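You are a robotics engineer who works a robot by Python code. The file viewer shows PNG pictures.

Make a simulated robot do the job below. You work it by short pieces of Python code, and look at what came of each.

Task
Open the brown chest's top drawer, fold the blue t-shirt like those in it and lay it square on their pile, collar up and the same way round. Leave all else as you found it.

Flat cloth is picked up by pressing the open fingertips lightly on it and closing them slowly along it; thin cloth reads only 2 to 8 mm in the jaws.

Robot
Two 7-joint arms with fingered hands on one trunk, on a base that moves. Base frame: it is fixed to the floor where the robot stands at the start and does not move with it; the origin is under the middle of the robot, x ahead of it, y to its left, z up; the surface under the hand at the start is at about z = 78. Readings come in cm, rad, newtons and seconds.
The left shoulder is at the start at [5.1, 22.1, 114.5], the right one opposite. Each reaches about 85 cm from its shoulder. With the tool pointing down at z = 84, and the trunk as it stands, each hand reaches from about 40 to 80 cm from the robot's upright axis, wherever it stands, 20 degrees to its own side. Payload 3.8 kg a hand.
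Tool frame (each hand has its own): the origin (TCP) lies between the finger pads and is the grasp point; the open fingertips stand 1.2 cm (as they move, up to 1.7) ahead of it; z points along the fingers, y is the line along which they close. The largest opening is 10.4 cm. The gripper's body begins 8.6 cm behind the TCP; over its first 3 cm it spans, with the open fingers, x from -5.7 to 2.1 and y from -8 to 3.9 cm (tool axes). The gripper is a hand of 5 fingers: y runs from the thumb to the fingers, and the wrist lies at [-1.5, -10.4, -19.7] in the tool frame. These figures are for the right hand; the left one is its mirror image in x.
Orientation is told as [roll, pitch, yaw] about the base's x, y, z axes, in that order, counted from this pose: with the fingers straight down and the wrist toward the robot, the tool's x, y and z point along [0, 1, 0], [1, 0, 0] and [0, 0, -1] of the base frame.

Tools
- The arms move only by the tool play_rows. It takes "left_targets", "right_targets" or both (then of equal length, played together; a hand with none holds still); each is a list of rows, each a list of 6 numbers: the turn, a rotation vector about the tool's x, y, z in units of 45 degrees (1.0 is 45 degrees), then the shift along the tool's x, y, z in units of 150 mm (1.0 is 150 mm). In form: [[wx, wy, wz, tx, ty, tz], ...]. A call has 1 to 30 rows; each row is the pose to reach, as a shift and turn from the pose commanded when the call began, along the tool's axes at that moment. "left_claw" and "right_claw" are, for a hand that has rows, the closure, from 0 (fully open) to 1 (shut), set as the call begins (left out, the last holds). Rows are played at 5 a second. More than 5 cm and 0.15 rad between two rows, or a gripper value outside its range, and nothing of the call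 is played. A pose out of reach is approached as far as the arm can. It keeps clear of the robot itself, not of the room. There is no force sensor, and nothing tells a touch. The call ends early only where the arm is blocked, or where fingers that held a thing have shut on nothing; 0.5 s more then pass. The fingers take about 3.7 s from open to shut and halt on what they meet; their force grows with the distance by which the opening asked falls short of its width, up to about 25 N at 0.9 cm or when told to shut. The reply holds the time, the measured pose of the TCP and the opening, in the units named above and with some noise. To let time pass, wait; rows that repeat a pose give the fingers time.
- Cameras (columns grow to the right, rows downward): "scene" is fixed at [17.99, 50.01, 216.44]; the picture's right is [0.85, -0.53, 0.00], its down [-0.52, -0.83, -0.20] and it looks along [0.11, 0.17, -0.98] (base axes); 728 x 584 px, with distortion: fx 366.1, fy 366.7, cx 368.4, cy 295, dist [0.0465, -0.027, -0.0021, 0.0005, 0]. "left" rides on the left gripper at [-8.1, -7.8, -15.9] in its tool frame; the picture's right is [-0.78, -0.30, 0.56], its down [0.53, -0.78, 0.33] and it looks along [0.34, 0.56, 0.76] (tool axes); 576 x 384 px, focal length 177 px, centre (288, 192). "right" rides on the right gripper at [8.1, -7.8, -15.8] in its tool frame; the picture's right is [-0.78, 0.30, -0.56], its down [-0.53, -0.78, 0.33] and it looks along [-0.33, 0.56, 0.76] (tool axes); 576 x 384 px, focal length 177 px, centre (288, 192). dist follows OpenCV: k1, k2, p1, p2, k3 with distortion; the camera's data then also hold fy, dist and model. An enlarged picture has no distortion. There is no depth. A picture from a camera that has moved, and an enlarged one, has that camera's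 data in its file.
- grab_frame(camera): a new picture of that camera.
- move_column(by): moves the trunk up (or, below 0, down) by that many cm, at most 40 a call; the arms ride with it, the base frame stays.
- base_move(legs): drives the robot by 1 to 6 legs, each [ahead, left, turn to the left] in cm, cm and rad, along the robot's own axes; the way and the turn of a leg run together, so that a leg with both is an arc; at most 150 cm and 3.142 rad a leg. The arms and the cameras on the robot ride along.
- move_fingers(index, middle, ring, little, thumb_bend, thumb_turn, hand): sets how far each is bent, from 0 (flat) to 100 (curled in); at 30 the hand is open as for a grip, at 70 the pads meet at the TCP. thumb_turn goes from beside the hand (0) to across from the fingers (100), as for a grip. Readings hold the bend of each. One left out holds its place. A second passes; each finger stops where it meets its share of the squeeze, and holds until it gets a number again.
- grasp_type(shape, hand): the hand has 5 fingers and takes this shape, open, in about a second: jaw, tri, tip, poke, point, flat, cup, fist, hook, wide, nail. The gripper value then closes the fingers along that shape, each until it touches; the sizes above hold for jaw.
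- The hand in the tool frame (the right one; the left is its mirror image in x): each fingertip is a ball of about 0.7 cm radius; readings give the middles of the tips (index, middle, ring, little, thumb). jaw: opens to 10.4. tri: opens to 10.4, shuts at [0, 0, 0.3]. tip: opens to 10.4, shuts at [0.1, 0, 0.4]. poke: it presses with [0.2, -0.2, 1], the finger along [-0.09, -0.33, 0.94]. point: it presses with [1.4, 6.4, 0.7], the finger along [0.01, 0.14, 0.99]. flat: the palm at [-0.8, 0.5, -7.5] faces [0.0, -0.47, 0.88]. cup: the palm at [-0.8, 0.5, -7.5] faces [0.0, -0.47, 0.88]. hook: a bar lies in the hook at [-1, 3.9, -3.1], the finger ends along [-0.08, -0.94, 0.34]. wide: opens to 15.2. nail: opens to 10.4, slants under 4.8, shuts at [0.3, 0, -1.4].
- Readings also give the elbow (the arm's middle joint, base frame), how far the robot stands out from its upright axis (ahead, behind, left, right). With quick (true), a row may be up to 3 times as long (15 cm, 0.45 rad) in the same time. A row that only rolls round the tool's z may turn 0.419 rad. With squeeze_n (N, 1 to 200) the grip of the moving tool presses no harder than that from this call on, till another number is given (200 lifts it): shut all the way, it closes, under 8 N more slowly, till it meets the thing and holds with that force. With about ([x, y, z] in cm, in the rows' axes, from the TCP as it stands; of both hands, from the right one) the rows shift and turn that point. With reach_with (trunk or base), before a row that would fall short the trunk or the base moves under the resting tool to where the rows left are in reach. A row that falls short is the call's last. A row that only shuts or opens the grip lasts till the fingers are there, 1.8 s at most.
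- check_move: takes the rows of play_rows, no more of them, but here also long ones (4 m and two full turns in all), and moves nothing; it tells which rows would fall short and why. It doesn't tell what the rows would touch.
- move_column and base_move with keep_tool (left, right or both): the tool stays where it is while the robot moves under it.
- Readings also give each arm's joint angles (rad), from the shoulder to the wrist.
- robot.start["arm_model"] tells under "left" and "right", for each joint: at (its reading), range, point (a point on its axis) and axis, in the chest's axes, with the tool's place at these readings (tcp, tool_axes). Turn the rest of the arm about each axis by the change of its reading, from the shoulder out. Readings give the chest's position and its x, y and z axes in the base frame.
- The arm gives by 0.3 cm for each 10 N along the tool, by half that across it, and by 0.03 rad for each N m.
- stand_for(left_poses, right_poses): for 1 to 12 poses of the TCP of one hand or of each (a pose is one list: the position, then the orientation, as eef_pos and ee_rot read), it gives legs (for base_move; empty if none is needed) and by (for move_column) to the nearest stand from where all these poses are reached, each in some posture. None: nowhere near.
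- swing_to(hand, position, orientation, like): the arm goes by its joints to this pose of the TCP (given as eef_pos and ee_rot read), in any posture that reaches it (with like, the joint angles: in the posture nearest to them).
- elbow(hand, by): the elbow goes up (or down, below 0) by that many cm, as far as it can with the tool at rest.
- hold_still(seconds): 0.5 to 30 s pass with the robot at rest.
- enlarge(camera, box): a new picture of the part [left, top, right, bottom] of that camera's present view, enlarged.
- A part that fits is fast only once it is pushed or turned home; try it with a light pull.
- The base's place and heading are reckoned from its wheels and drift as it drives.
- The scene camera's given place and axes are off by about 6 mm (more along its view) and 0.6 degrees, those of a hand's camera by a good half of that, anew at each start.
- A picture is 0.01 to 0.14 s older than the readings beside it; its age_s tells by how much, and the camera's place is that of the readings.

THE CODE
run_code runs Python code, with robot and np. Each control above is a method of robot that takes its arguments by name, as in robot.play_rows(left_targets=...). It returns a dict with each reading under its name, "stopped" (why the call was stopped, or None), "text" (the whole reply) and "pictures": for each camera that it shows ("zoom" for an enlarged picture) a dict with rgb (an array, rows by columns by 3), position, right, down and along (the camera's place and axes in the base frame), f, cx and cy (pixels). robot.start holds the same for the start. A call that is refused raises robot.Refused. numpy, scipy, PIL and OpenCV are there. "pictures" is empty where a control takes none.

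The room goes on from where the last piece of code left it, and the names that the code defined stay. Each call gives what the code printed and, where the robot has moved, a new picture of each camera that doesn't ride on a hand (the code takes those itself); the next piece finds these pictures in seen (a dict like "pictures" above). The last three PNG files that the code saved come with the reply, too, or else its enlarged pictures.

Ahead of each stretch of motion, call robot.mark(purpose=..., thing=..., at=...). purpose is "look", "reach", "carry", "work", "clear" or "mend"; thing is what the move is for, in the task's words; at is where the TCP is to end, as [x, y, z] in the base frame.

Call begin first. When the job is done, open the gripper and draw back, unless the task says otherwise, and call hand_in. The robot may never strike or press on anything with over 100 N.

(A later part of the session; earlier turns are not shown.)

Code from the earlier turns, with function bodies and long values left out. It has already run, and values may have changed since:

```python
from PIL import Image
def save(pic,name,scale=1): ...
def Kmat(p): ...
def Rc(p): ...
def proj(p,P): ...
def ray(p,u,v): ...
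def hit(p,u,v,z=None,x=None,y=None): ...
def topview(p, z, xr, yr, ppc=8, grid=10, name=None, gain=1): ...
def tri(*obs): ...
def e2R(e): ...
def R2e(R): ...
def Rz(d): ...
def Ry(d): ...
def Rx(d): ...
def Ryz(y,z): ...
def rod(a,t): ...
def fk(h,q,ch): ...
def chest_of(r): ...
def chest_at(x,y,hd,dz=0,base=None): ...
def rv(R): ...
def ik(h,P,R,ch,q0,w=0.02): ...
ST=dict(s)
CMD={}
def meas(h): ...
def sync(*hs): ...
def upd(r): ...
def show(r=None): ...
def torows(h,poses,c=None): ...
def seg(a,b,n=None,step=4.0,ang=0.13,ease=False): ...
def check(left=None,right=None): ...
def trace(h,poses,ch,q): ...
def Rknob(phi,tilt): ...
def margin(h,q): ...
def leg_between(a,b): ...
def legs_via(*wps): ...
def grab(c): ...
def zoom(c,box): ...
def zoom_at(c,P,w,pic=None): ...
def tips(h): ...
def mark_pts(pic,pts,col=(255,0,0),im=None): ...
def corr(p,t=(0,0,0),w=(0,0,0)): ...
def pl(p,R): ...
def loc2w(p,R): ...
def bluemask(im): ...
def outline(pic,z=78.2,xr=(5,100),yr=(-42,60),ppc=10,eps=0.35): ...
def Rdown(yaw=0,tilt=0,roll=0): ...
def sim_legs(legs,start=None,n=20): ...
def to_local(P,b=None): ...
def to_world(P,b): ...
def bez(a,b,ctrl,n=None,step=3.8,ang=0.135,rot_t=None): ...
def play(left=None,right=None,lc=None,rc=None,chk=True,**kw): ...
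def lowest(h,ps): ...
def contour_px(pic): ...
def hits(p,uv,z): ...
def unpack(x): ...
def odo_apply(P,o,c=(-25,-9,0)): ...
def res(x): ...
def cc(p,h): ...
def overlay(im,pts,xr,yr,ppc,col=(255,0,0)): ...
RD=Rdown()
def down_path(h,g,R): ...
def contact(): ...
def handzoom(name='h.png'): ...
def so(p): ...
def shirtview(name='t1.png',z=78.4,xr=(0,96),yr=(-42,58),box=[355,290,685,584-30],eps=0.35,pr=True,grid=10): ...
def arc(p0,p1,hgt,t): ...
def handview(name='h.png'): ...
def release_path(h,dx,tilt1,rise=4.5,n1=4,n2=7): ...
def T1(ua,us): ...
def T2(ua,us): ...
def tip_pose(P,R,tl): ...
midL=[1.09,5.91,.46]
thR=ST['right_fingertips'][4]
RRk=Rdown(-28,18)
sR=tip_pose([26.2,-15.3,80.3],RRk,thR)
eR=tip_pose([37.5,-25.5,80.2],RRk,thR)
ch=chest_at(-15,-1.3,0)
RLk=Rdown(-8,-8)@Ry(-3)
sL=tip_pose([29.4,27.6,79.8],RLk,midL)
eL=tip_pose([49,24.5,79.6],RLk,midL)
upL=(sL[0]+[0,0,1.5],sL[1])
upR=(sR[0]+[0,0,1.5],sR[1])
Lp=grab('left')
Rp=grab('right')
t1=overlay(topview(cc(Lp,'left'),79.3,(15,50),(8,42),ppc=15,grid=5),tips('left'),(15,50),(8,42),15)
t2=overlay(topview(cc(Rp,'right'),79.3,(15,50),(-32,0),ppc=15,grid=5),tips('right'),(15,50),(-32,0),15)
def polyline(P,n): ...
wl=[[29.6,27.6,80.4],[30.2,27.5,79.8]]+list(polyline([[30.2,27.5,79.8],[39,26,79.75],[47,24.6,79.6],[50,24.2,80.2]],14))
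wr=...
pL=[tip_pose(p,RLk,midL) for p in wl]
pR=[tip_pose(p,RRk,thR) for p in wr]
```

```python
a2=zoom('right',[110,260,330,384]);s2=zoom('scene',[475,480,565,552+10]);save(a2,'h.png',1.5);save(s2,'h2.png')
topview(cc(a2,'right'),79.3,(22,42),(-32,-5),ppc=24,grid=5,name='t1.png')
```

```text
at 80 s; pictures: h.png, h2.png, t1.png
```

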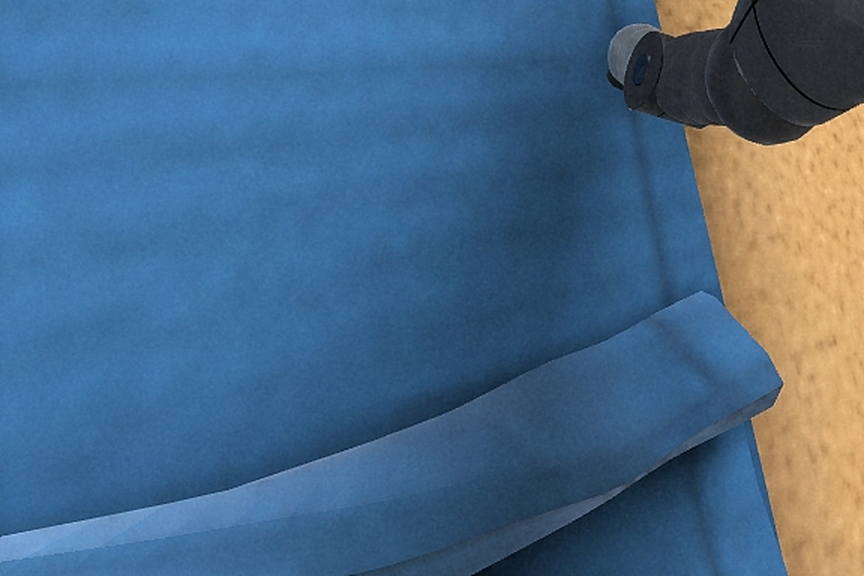

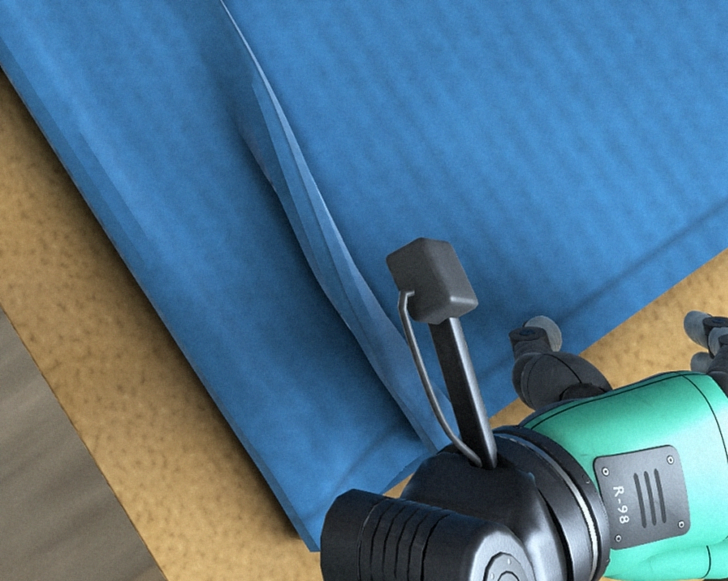

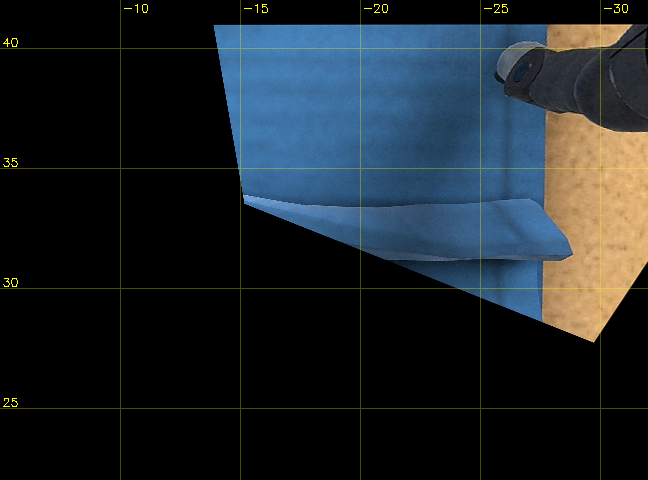

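```python
back=polyline([[39,-25.6,80.6],[37.5,-25,83],[33,-23.5,84],[29.5,-22.6,82.8],[29.2,-22.5,80.8]],7)
stroke=[[29.5,-22.6,79.9]]+list(polyline([[29.5,-22.6,79.9],[33,-23.5,79.8],[36.5,-24.3,79.8],[39,-24.8,80.6]],7))
pR=[tip_pose(p,RRk,thR) for p in list(back)+stroke]
endR=(np.array([46.,-25.2,85.]),RD);pR+=seg(pR[-1],endR,n=5)
endL=(np.array([55.,22.3,85.]),Rdown(-8))
pL=bez(CMD['left'],endL,[[47,23.5,86]],n=len(pR))
robot.mark(purpose='mend',thing='blue t-shirt: smooth the hem corner',at=list(pR[14][0]))
r=play(pL,pR,lc=0.76);show()
q=shirtview('t0.png',pr=False,grid=5,xr=(10,80));handview();
```

```text
t 84.3 stopped None base [-15.24, -0.6, 0.002] trunk [-22.4, 23.3]
  left [54.93, 22.29, 85.1] [-0.002, -0.002, -0.141] w 2.52 err [-0.07 -0.01  0.1 ] elbow [13.92, 36.42, 107.21] q [1.381, 0.644, -1.283, 1.107, 1.079, -0.909, 0.372]
  right [45.97, -25.19, 85.08] [0.002, -0.002, 0.0] w 5.13 err [-0.03  0.01  0.08] elbow [8.31, -45.01, 108.7] q [1.388, 0.944, -1.419, 1.632, 0.904, -0.991, 0.846]
at 84 s; pictures: scene, t0.png, h.png
```

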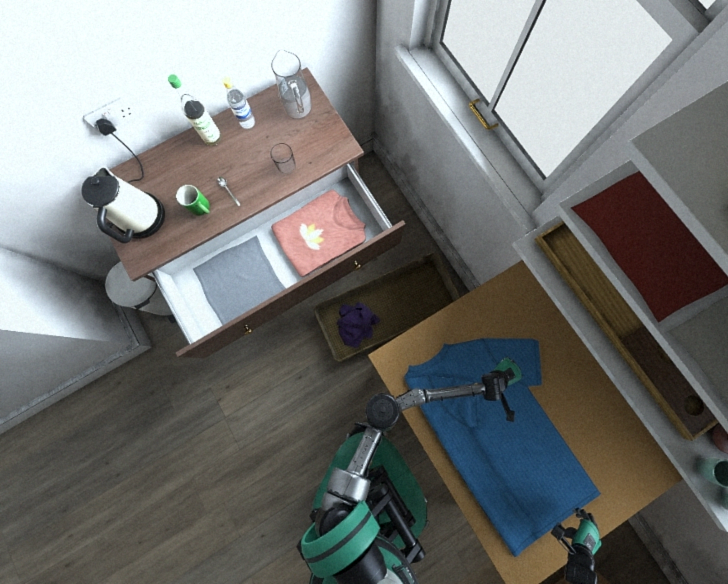

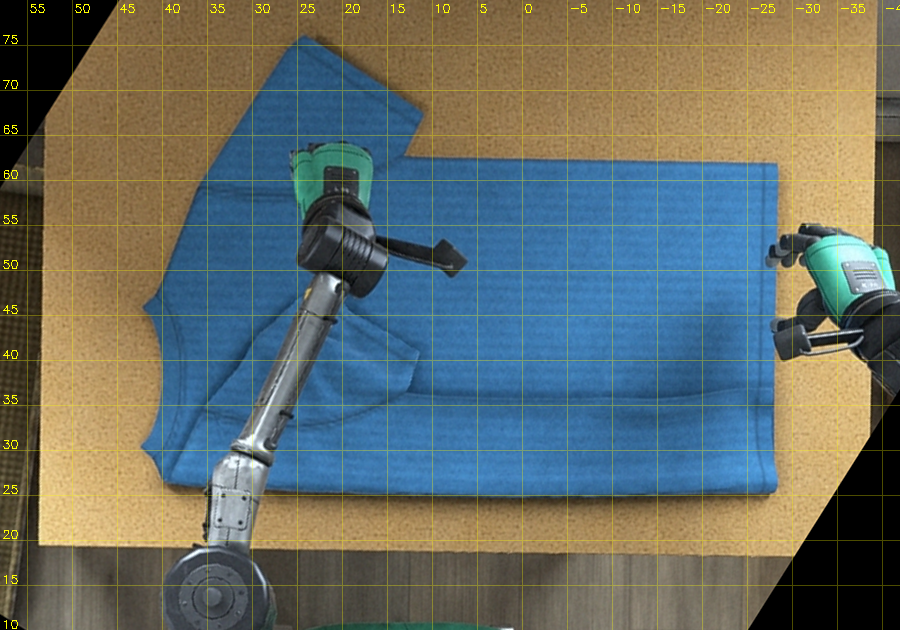

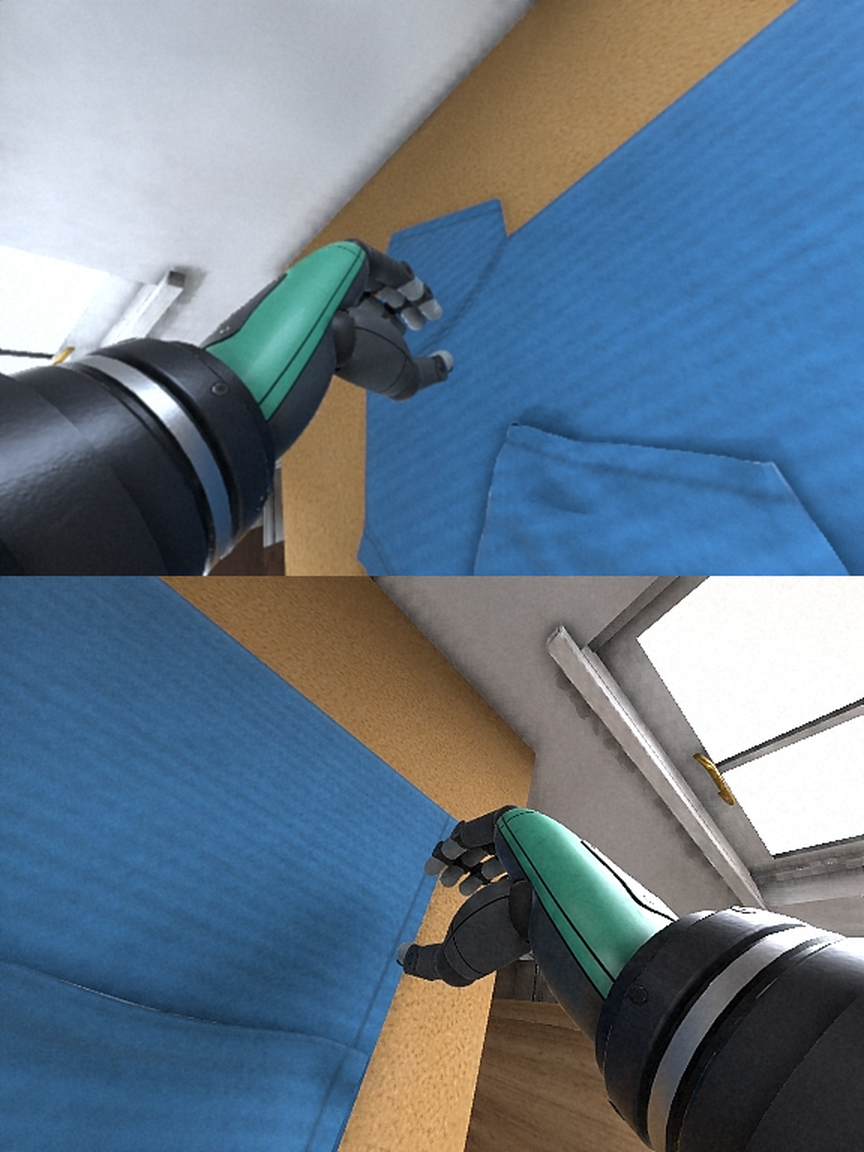

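```python
robot.mark(purpose='reach',thing='blue t-shirt, far sleeve and far hem corner',at=[71.5,22.3,79])
r=upd(robot.base_move(legs=legs_via((-1,-0.6,0))));sync();show()
def handtop(xl,yl,xr_,yr_,z=78.4,ppc=18,name='t1.png'):
    Lp=grab('left');Rp=grab('right')
    t1=overlay(topview(cc(Lp,'left'),z,xl,yl,ppc=ppc,grid=5),tips('left'),xl,yl,ppc);t2=overlay(topview(cc(Rp,'right'),z,xr_,yr_,ppc=ppc,grid=5),tips('right'),xr_,yr_,ppc)
    Image.fromarray(np.concatenate([t1,t2],1)).save(name);return Lp,Rp
Lp,Rp=handtop((55,82),(6,36),(43,70),(-35,-8))
q=shirtview('t0.png',pr=False,grid=5,xr=(5,85))
```

```text
t 86.2 stopped None base [-1.08, -0.72, -0.006] trunk [-22.4, 23.3]
  left [69.1, 22.12, 85.18] [-0.002, -0.002, -0.143] w 2.52 err [0. 0. 0.] elbow [28.11, 36.29, 107.18] q [1.381, 0.644, -1.285, 1.107, 1.079, -0.909, 0.372]
  right [60.01, -25.35, 85.09] [0.002, -0.003, -0.003] w 5.13 err [0. 0. 0.] elbow [22.39, -45.1, 108.69] q [1.388, 0.944, -1.419, 1.632, 0.902, -0.991, 0.848]
at 86 s; pictures: scene, t1.png, t0.png
```

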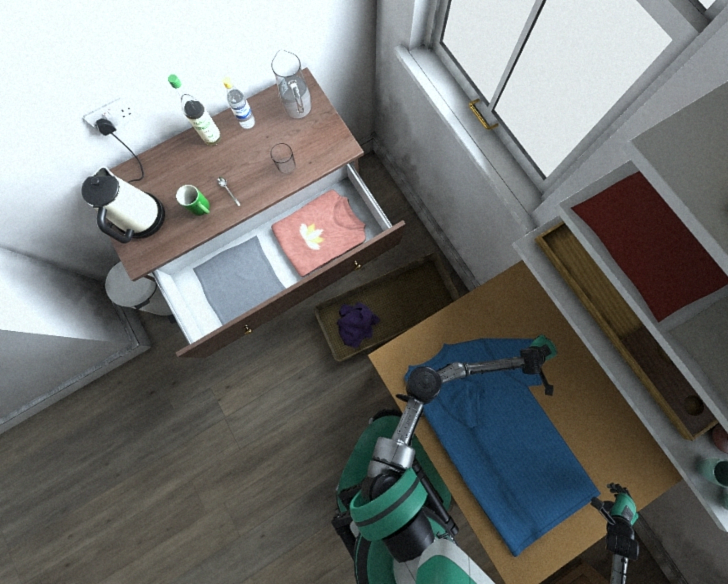

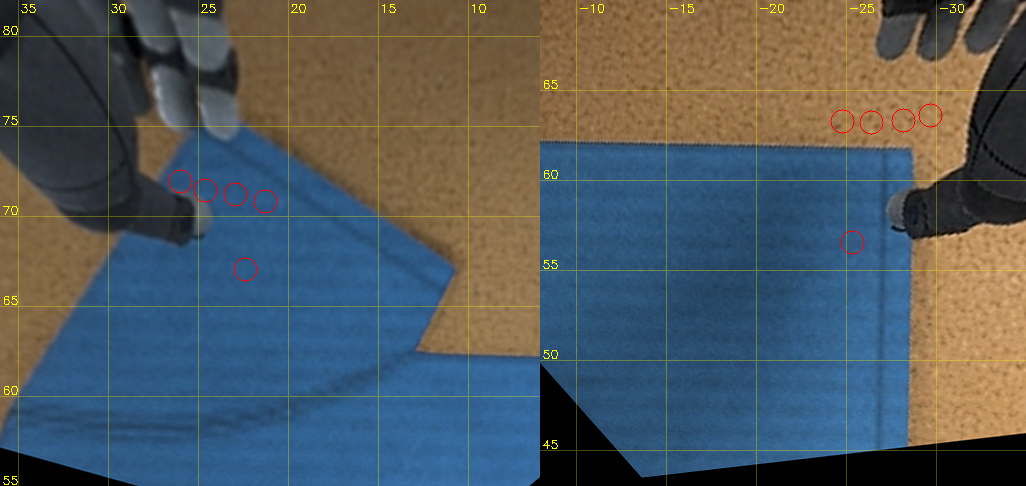

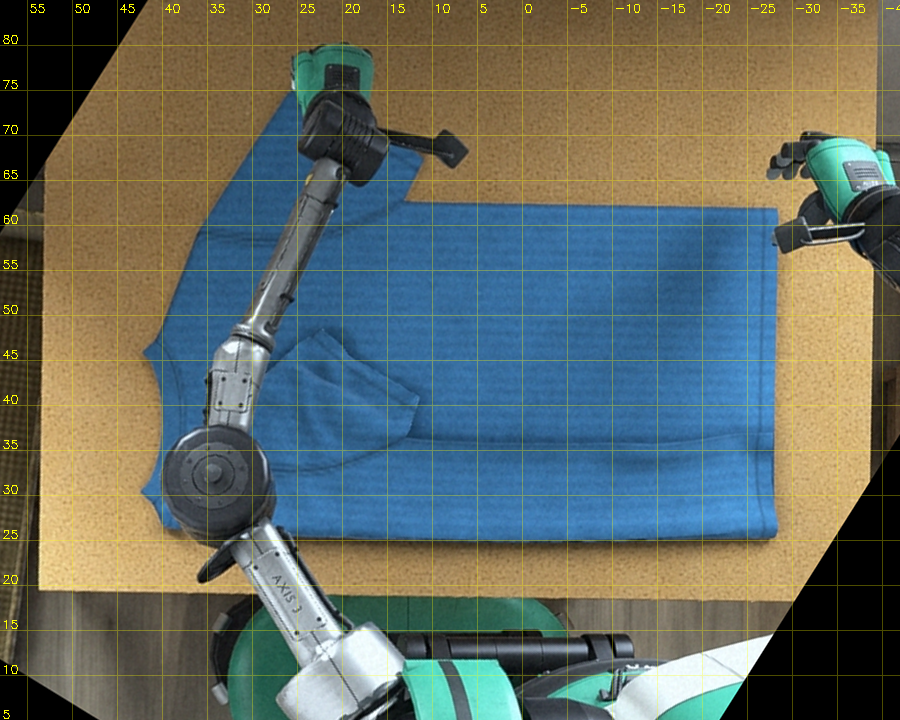

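```python
def touch(g,Rs,want=0.25,maxn=4,base=None):
    # g: dict hand->target (z is changed in place)
    for i in range(maxn):
        mv={}
        for h in g:
            d=meas(h)[0][2]-CMD[h][0][2]-(base or {}).get(h,0)
            if d<0.12: g[h][2]-=0.4;mv[h]=[(g[h].copy(),Rs[h])]
            elif d>0.5: g[h][2]+=d-want;mv[h]=[(g[h].copy(),Rs[h])]
        if not mv: break
        play(mv.get('left'),mv.get('right'));contact()
RLf=Rdown(-8)
gl=np.array([71.4,22.3,78.8]);gr=np.array([59.3,-25.5,79.6])
robot.mark(purpose='reach',thing='blue t-shirt, far sleeve and far hem corner',at=list(gl))
r=play(down_path('left',gl,RLf),down_path('right',gr,RD),rc=0.76);contact()
touch(dict(left=gl,right=gr),dict(left=RLf,right=RD),base=dict(left=0.05,right=0.05))
handzoom()
```

```text
left cmd z 78.80 err [0.11 0.   0.25] rot [-0.004 -0.002  0.003] w 2.55 tips z [78.67 78.64 78.76]
  right cmd z 79.60 err [0.07 0.03 0.11] rot [-0.003  0.002  0.003] w 2.52 tips z [79.37 79.36 79.55]
  left cmd z 78.80 err [0.06 0.04 0.26] rot [-0.004 -0.002  0.003] w 2.58 tips z [78.68 78.7  78.76]
  right cmd z 79.20 err [0.11 0.02 0.53] rot [-0.003  0.002  0.003] w 2.52 tips z [79.31 79.37 79.41]
at 88 s; pictures: scene, h.png
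```

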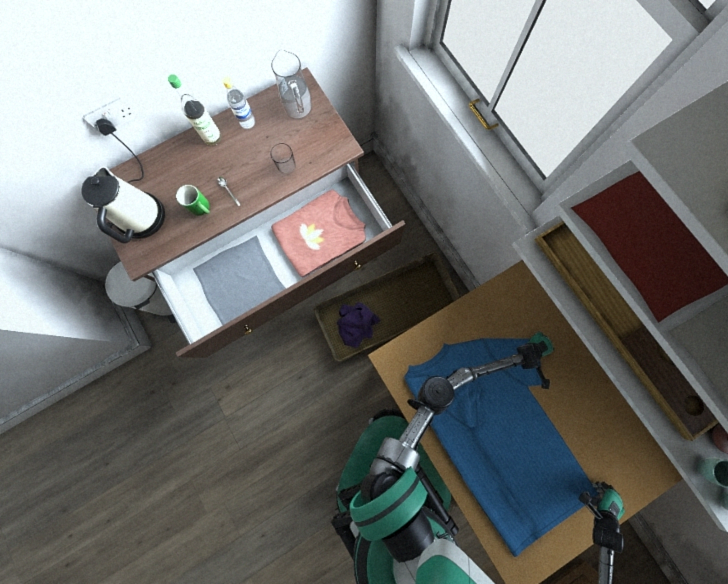

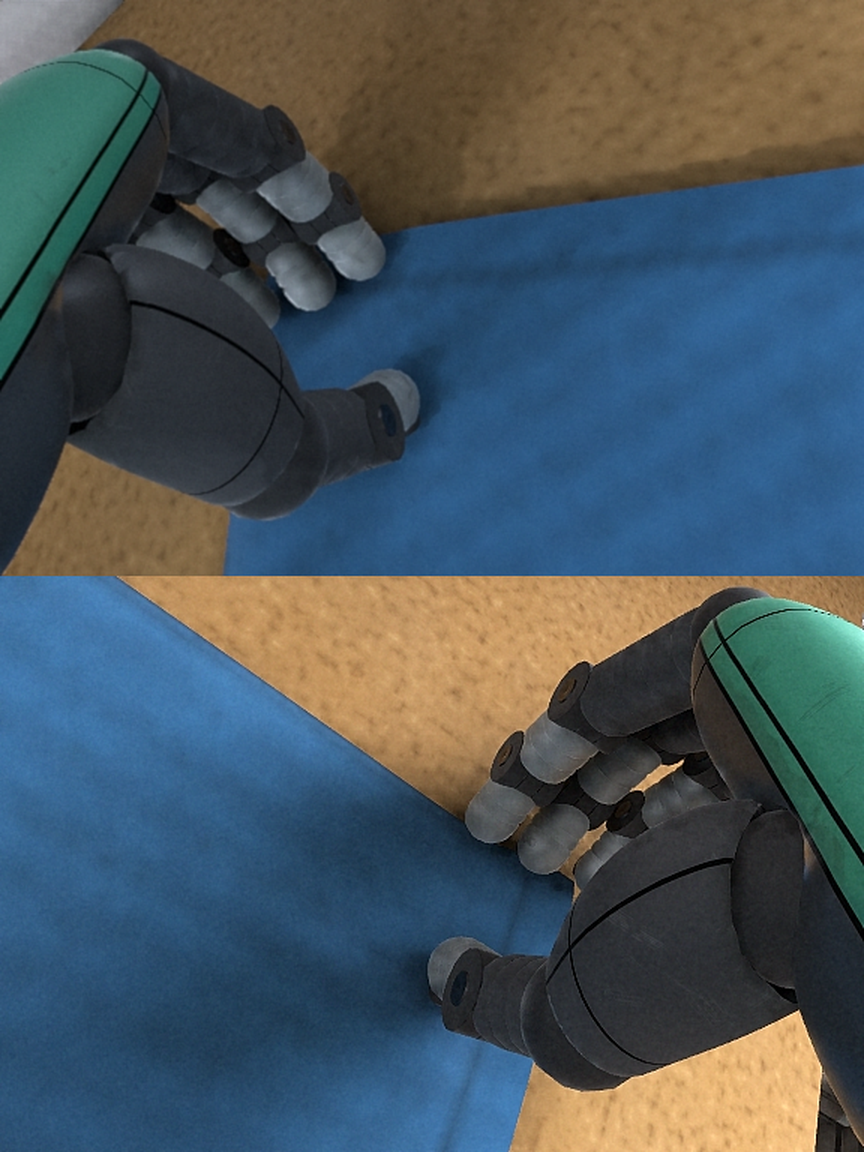

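```python
gr[2]=79.45
r=play([(gl.copy(),RLf)]*6,[(gr.copy(),RD)]*6,lc=1,rc=1);contact()
handzoom('h0.png')
robot.mark(purpose='work',thing='blue t-shirt: fold the far side in',at=[36,23,81])
r=play([(gl+[-.1,0,1.0],RLf),(gl+[-.5,0,2.6],RLf)],[(gr+[-.05,0,.8],RD),(gr+[-.4,0,1.9],RD)]);contact()
handzoom('h.png')
q=shirtview('t0.png',pr=False,grid=5,xr=(15,85))
```

```text
left cmd z 78.80 err [0.05 0.04 0.24] rot [-0.002 -0.002  0.003] w 0.0 tips z [78.61 78.75 78.78]
  right cmd z 79.45 err [0.01 0.11 0.26] rot [-0.003  0.002  0.002] w 0.0 tips z [79.42 79.29 79.38]
  left cmd z 81.40 err [-0.01  0.04 -0.1 ] rot [ 0.    -0.002  0.003] w 0.0 tips z [81.01 80.89 81.22]
  right cmd z 81.35 err [ 0.01  0.04 -0.03] rot [-0.002 -0.     0.003] w 0.0 tips z [80.97 80.84 81.08]
at 92 s; pictures: scene, h0.png, h.png, t0.png
```

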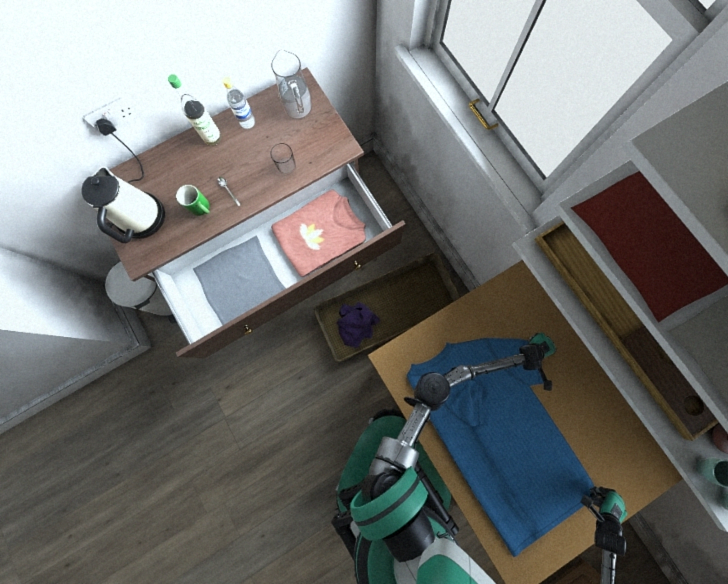

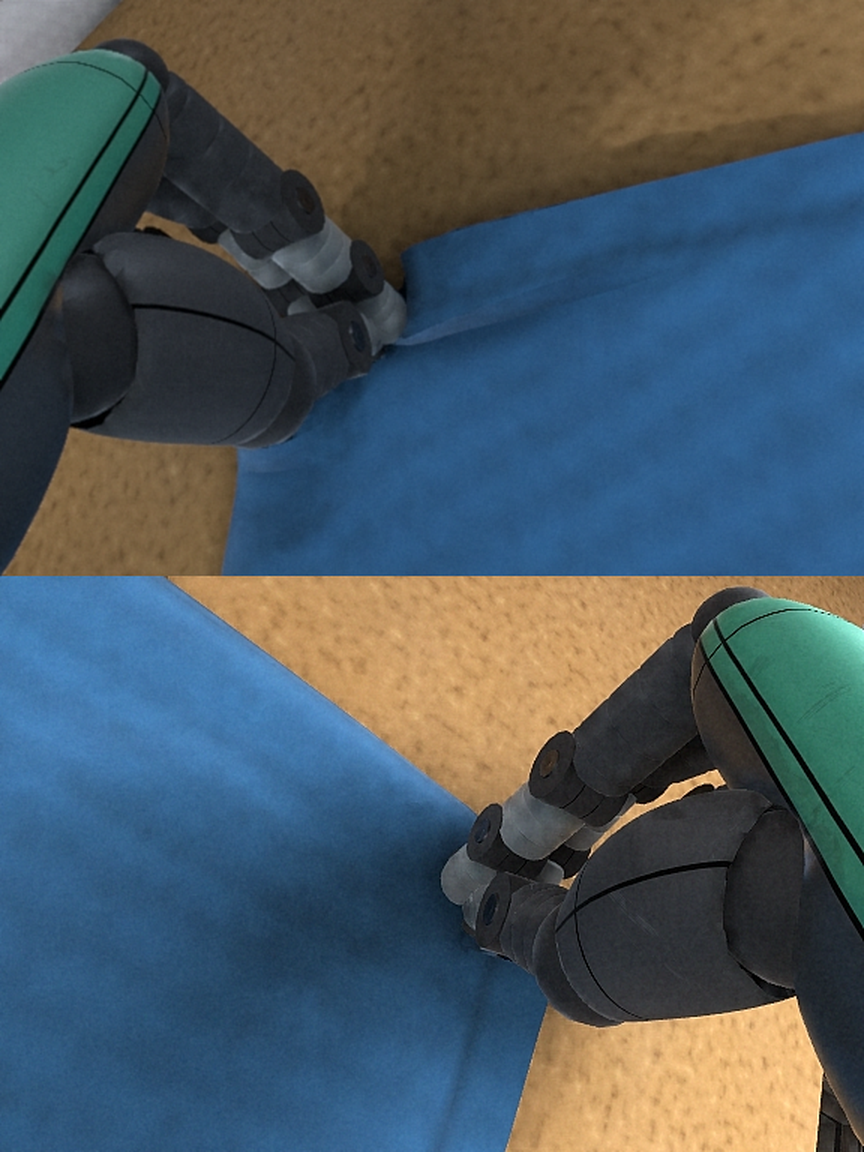

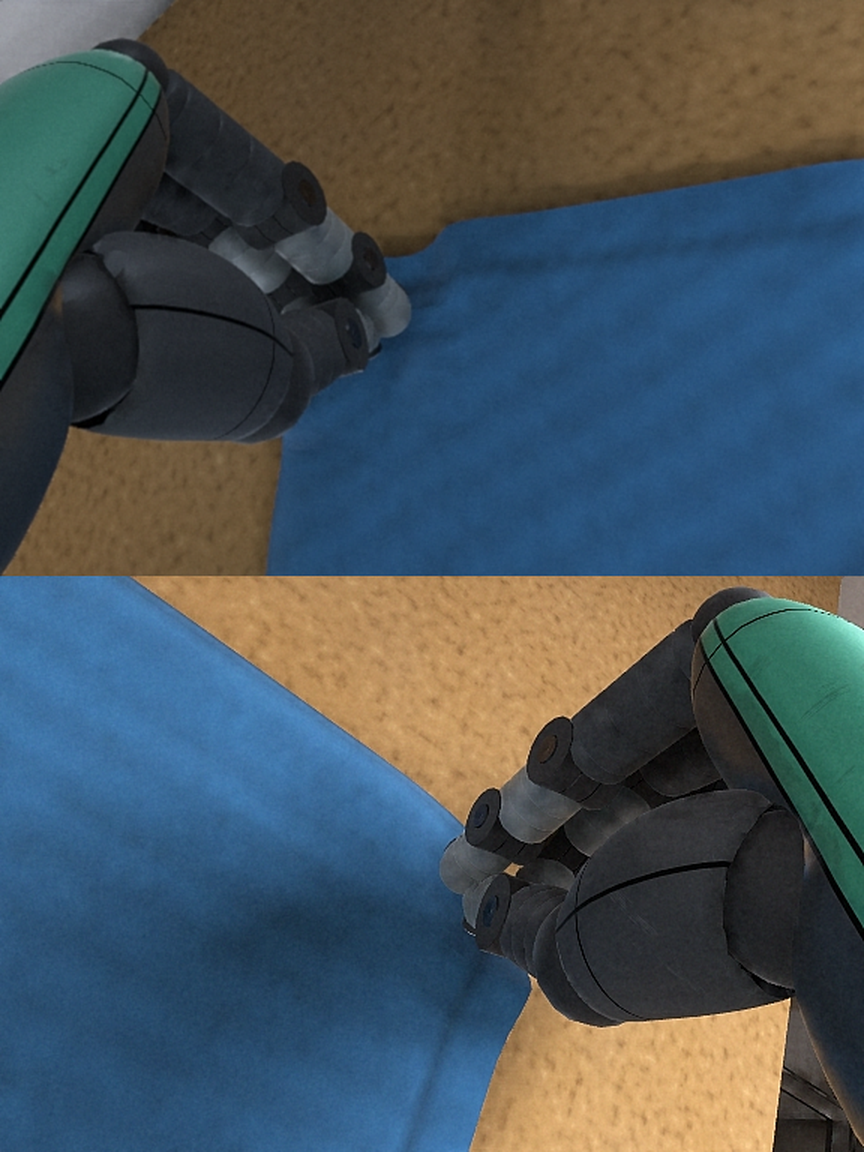

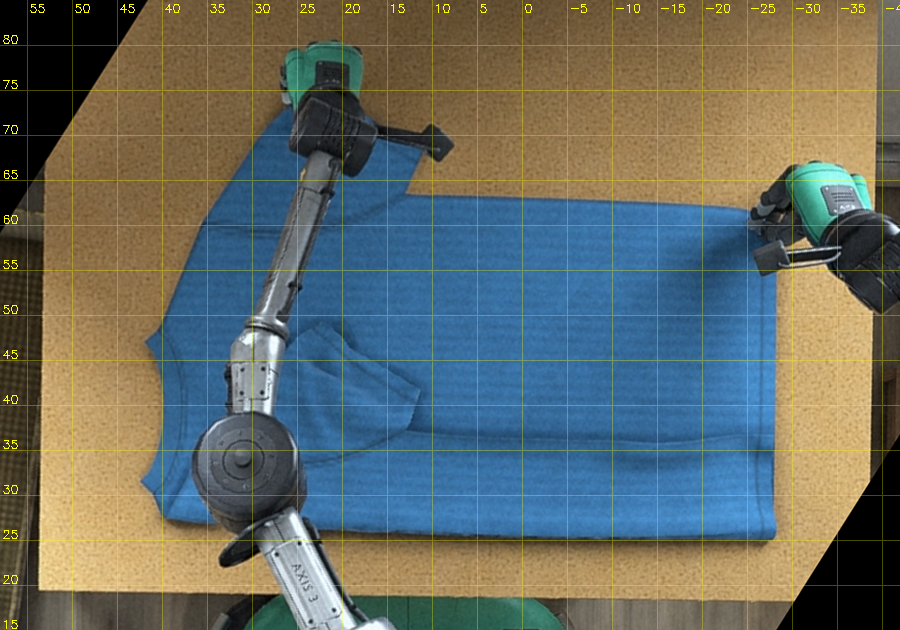

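```python
RLf=Rdown(-8,1.5);RRf=Rdown(0,1.5)
gl=np.array([70.1,22.4,78.8]);gr=np.array([57.3,-25.2,79.45])
robot.mark(purpose='mend',thing='blue t-shirt, far sleeve and far hem corner: pinch anew',at=list(gl))
pL=seg(CMD['left'],(gl+[0,0,2.6],RLf),n=9);pR=seg(CMD['right'],(gr+[0,0,2.0],RRf),n=9)
r=play(pL,pR,lc=0.46,rc=0.46);contact()
Lp,Rp=handtop((55,82),(6,36),(43,70),(-35,-8))
```

```text
left cmd z 81.40 err [ 0.02  0.02 -0.08] rot [ 0.005 -0.     0.003] w 5.58 tips z [81.02 80.98 80.92]
  right cmd z 81.45 err [ 0.07 -0.02 -0.09] rot [ 0.003 -0.003  0.003] w 5.58 tips z [81.03 81.04 81.  ]
at 94 s; pictures: scene, t1.png
```

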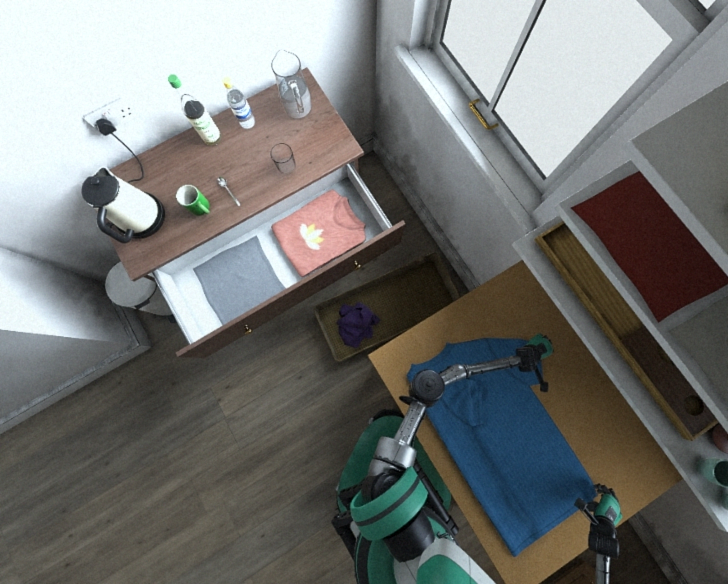

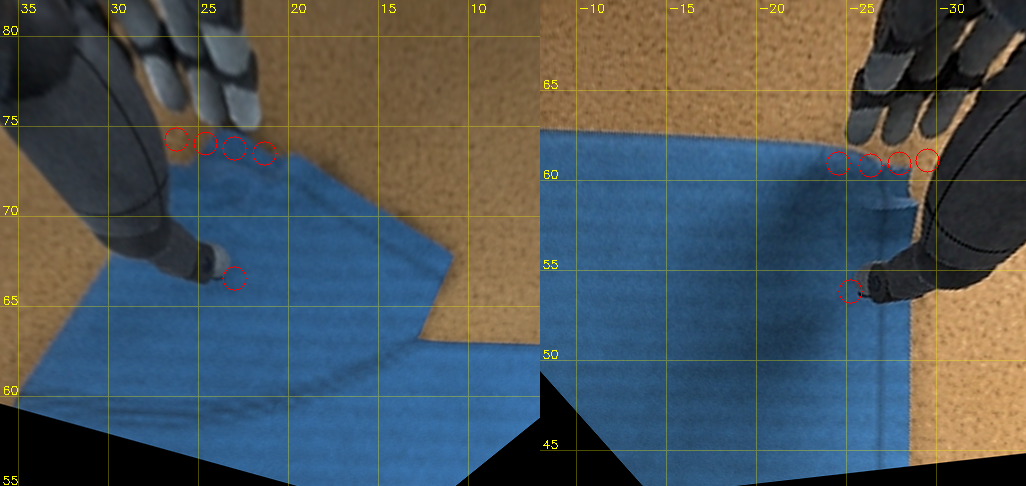

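```python
gl=np.array([69.2,22.6,78.75]);gr=np.array([57.3,-24.6,79.4])
robot.mark(purpose='reach',thing='blue t-shirt, far sleeve and far hem corner',at=list(gl))
r=play(down_path('left',gl,RLf),down_path('right',gr,RRf),rc=0.58);contact()
touch(dict(left=gl,right=gr),dict(left=RLf,right=RRf),base=dict(left=-0.02,right=-0.02))
handzoom('h0.png')
dl=RLf[:,1]*[1,1,0];dr=RRf[:,1]*[1,1,0]
pL=[(gl-dl*min(2.2,0.24*i),RLf) for i in range(1,12)];pR=[(gr-dr*min(1.7,0.24*i),RRf) for i in range(1,12)]
r=play(pL,pR,lc=1,rc=1);contact()
handzoom('h.png')
```

```text
left cmd z 78.75 err [-0.01  0.    0.39] rot [ 0.005 -0.002  0.003] w 5.7 tips z [78.84 78.89 78.74]
  right cmd z 79.40 err [0.09 0.03 0.36] rot [ 0.002 -0.002  0.003] w 4.29 tips z [79.41 79.43 79.4 ]
  left cmd z 78.75 err [ 0.04 -0.08  0.44] rot [-0.004 -0.002  0.003] w 0.0 tips z [78.83 78.64 78.74]
  right cmd z 79.40 err [ 0.11 -0.05  0.45] rot [-0.007 -0.001  0.003] w 0.0 tips z [79.52 79.34 79.53]
at 99 s; pictures: scene, h0.png, h.png
```

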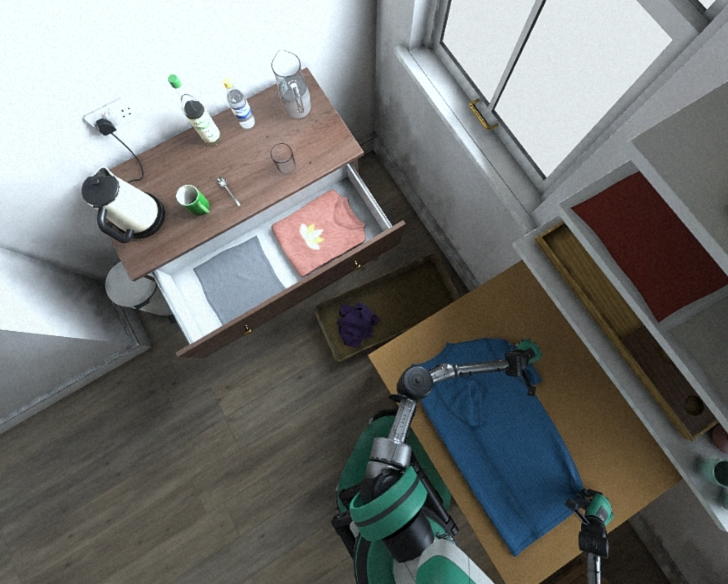

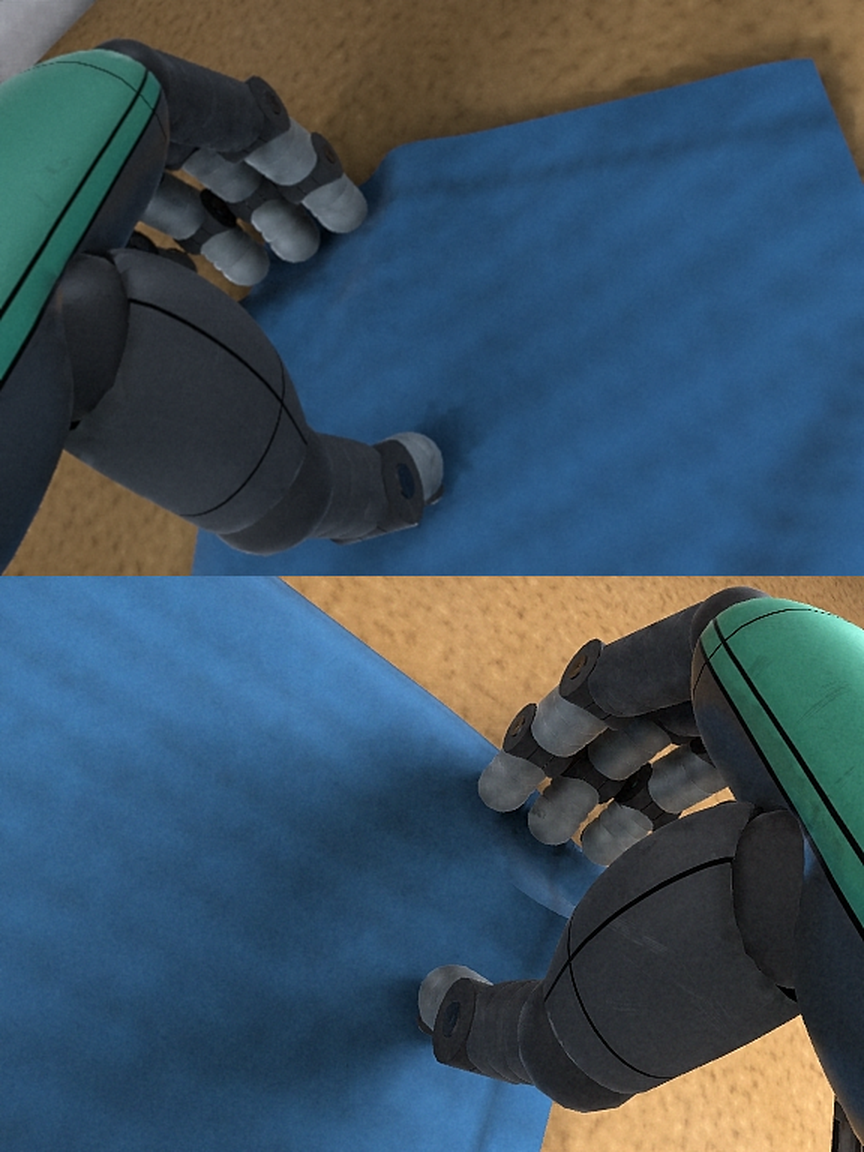

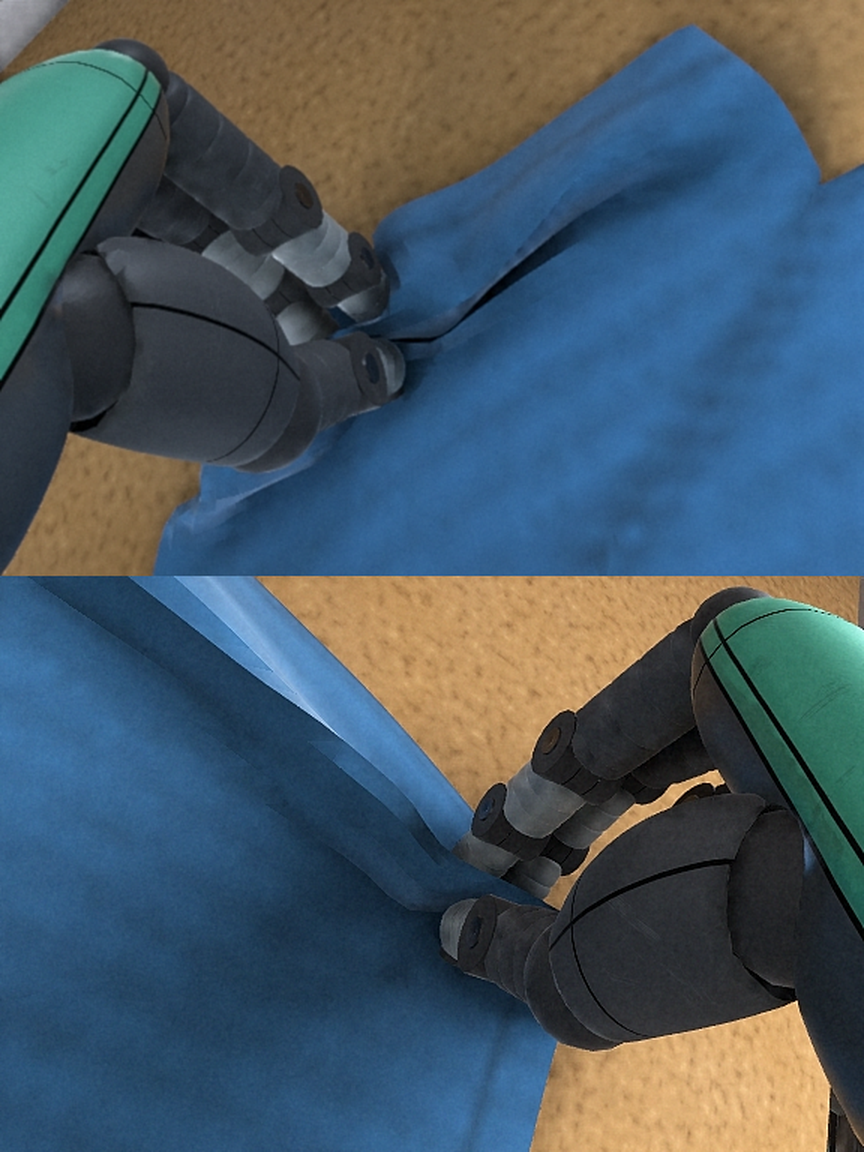

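```python
l0=CMD['left'][0].copy()+[0,0,.3];r0=CMD['right'][0].copy()+[0,0,.3];print(l0,r0)
l1=np.array([42.3,23.5,81.8]);r1=np.array([50.7,-24.5,82.0])
N=18
foldL=[(arc(l0,l1,9.3,t),Rdown(-8+8*t,1.5+28*t)) for t in np.arange(1,N+1)/N]
foldR=[(arc(r0,r1,2.0,t),Rdown(0,1.5+28*t)) for t in np.arange(1,N+1)/N]
robot.mark(purpose='work',thing='blue t-shirt: fold the far side in',at=list(l1))
print(check(foldL,foldR)[:200])
r=play(foldL[:4],foldR[:4]);handzoom('h0.png')
q=shirtview('t0.png',pr=False,grid=5,xr=(15,85))
```

```text
[67.0221568 22.9060759 79.05     ] [ 55.60058255 -24.6         79.7       ]
every row is in reach
left fingertips at the last pose, as now bent (base frame): [[42.9, 22.9, 81.6], [42.8, 24.8, 81.6], [42.3, 26.2, 81.8], [41.9, 27.8, 82.9], [41.6, 23.6, 80.9]]
right fingertips
at 100 s; pictures: scene, h0.png, t0.png
```

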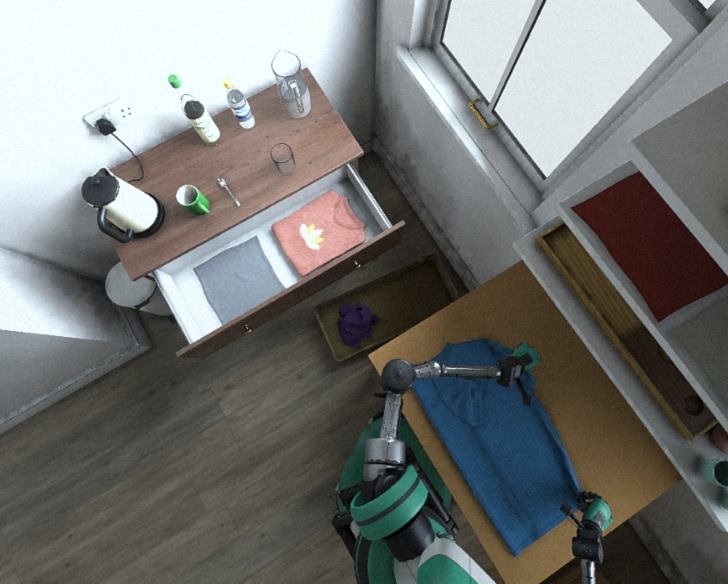

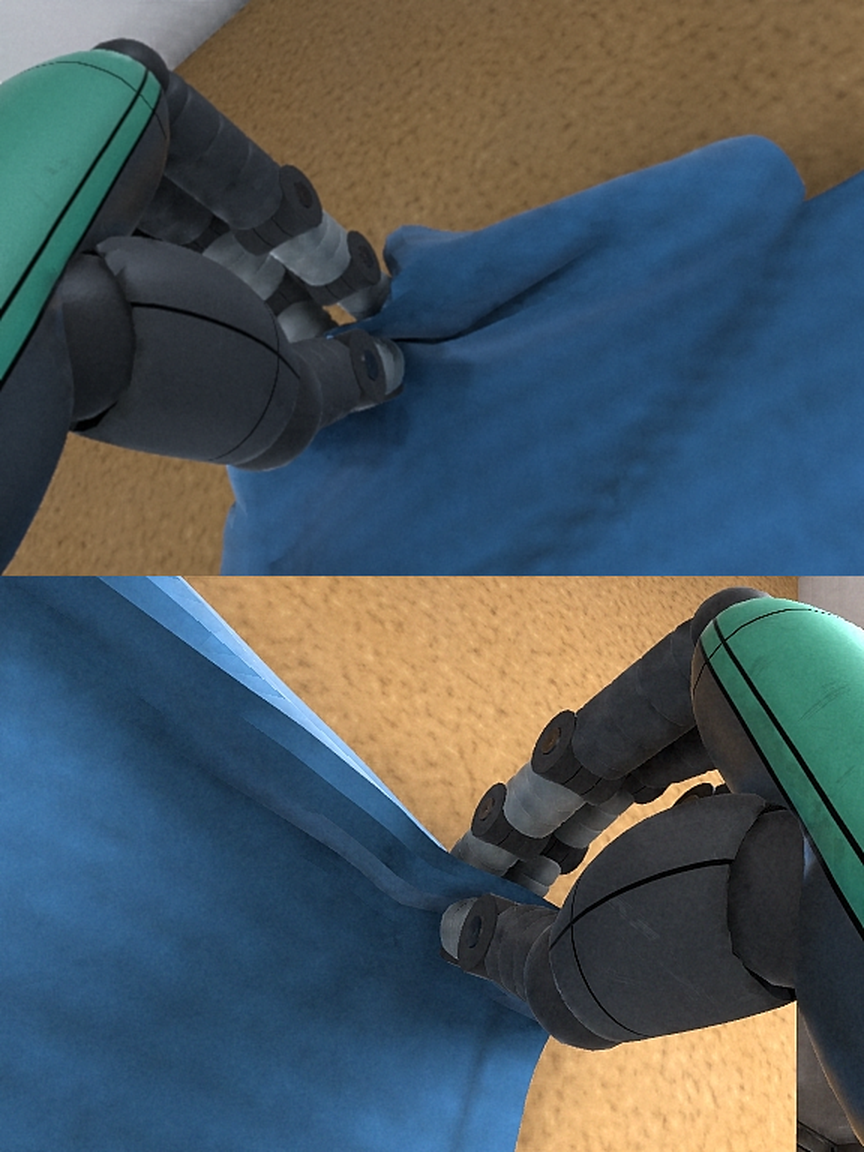

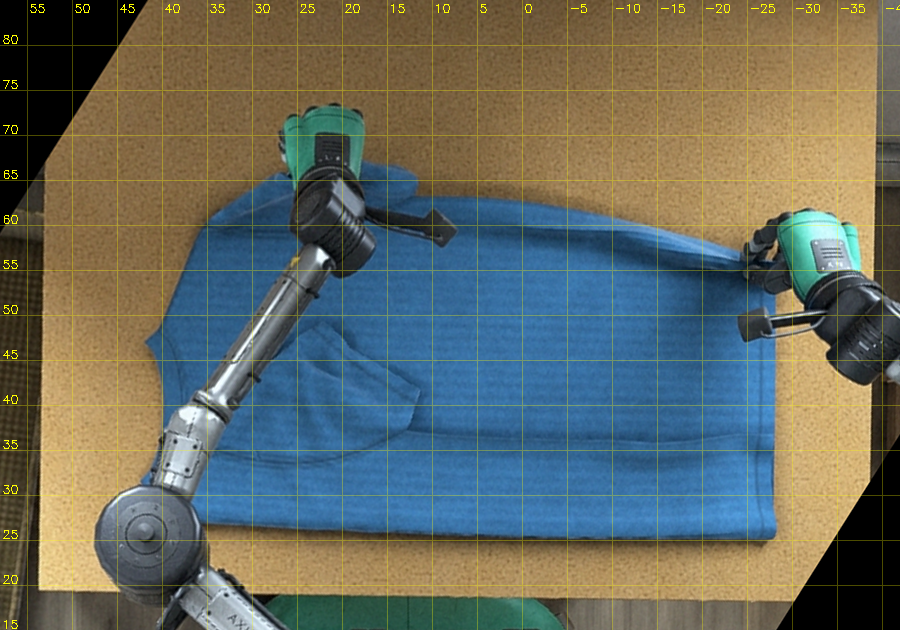

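```python
r=play(foldL[4:],foldR[4:]);show();handview()
q=shirtview('t0.png',pr=False,grid=5,xr=(15,75))
```

```text
t 103.5 stopped None base [-1.09, -0.72, -0.006] trunk [-22.4, 23.3]
  left [42.32, 23.53, 81.74] [-0.003, -0.51, 0.002] w 0.0 err [ 0.02  0.03 -0.06] elbow [8.21, 49.81, 109.4] q [0.719, 1.443, -1.389, 2.379, -0.485, -0.984, 1.834]
  right [50.75, -24.46, 81.97] [0.004, -0.515, -0.002] w 0.0 err [ 0.05  0.04 -0.03] elbow [12.79, -49.8, 106.41] q [0.939, 1.241, -1.419, 2.145, -0.279, -0.904, 1.696]
at 104 s; pictures: scene, h.png, t0.png
```

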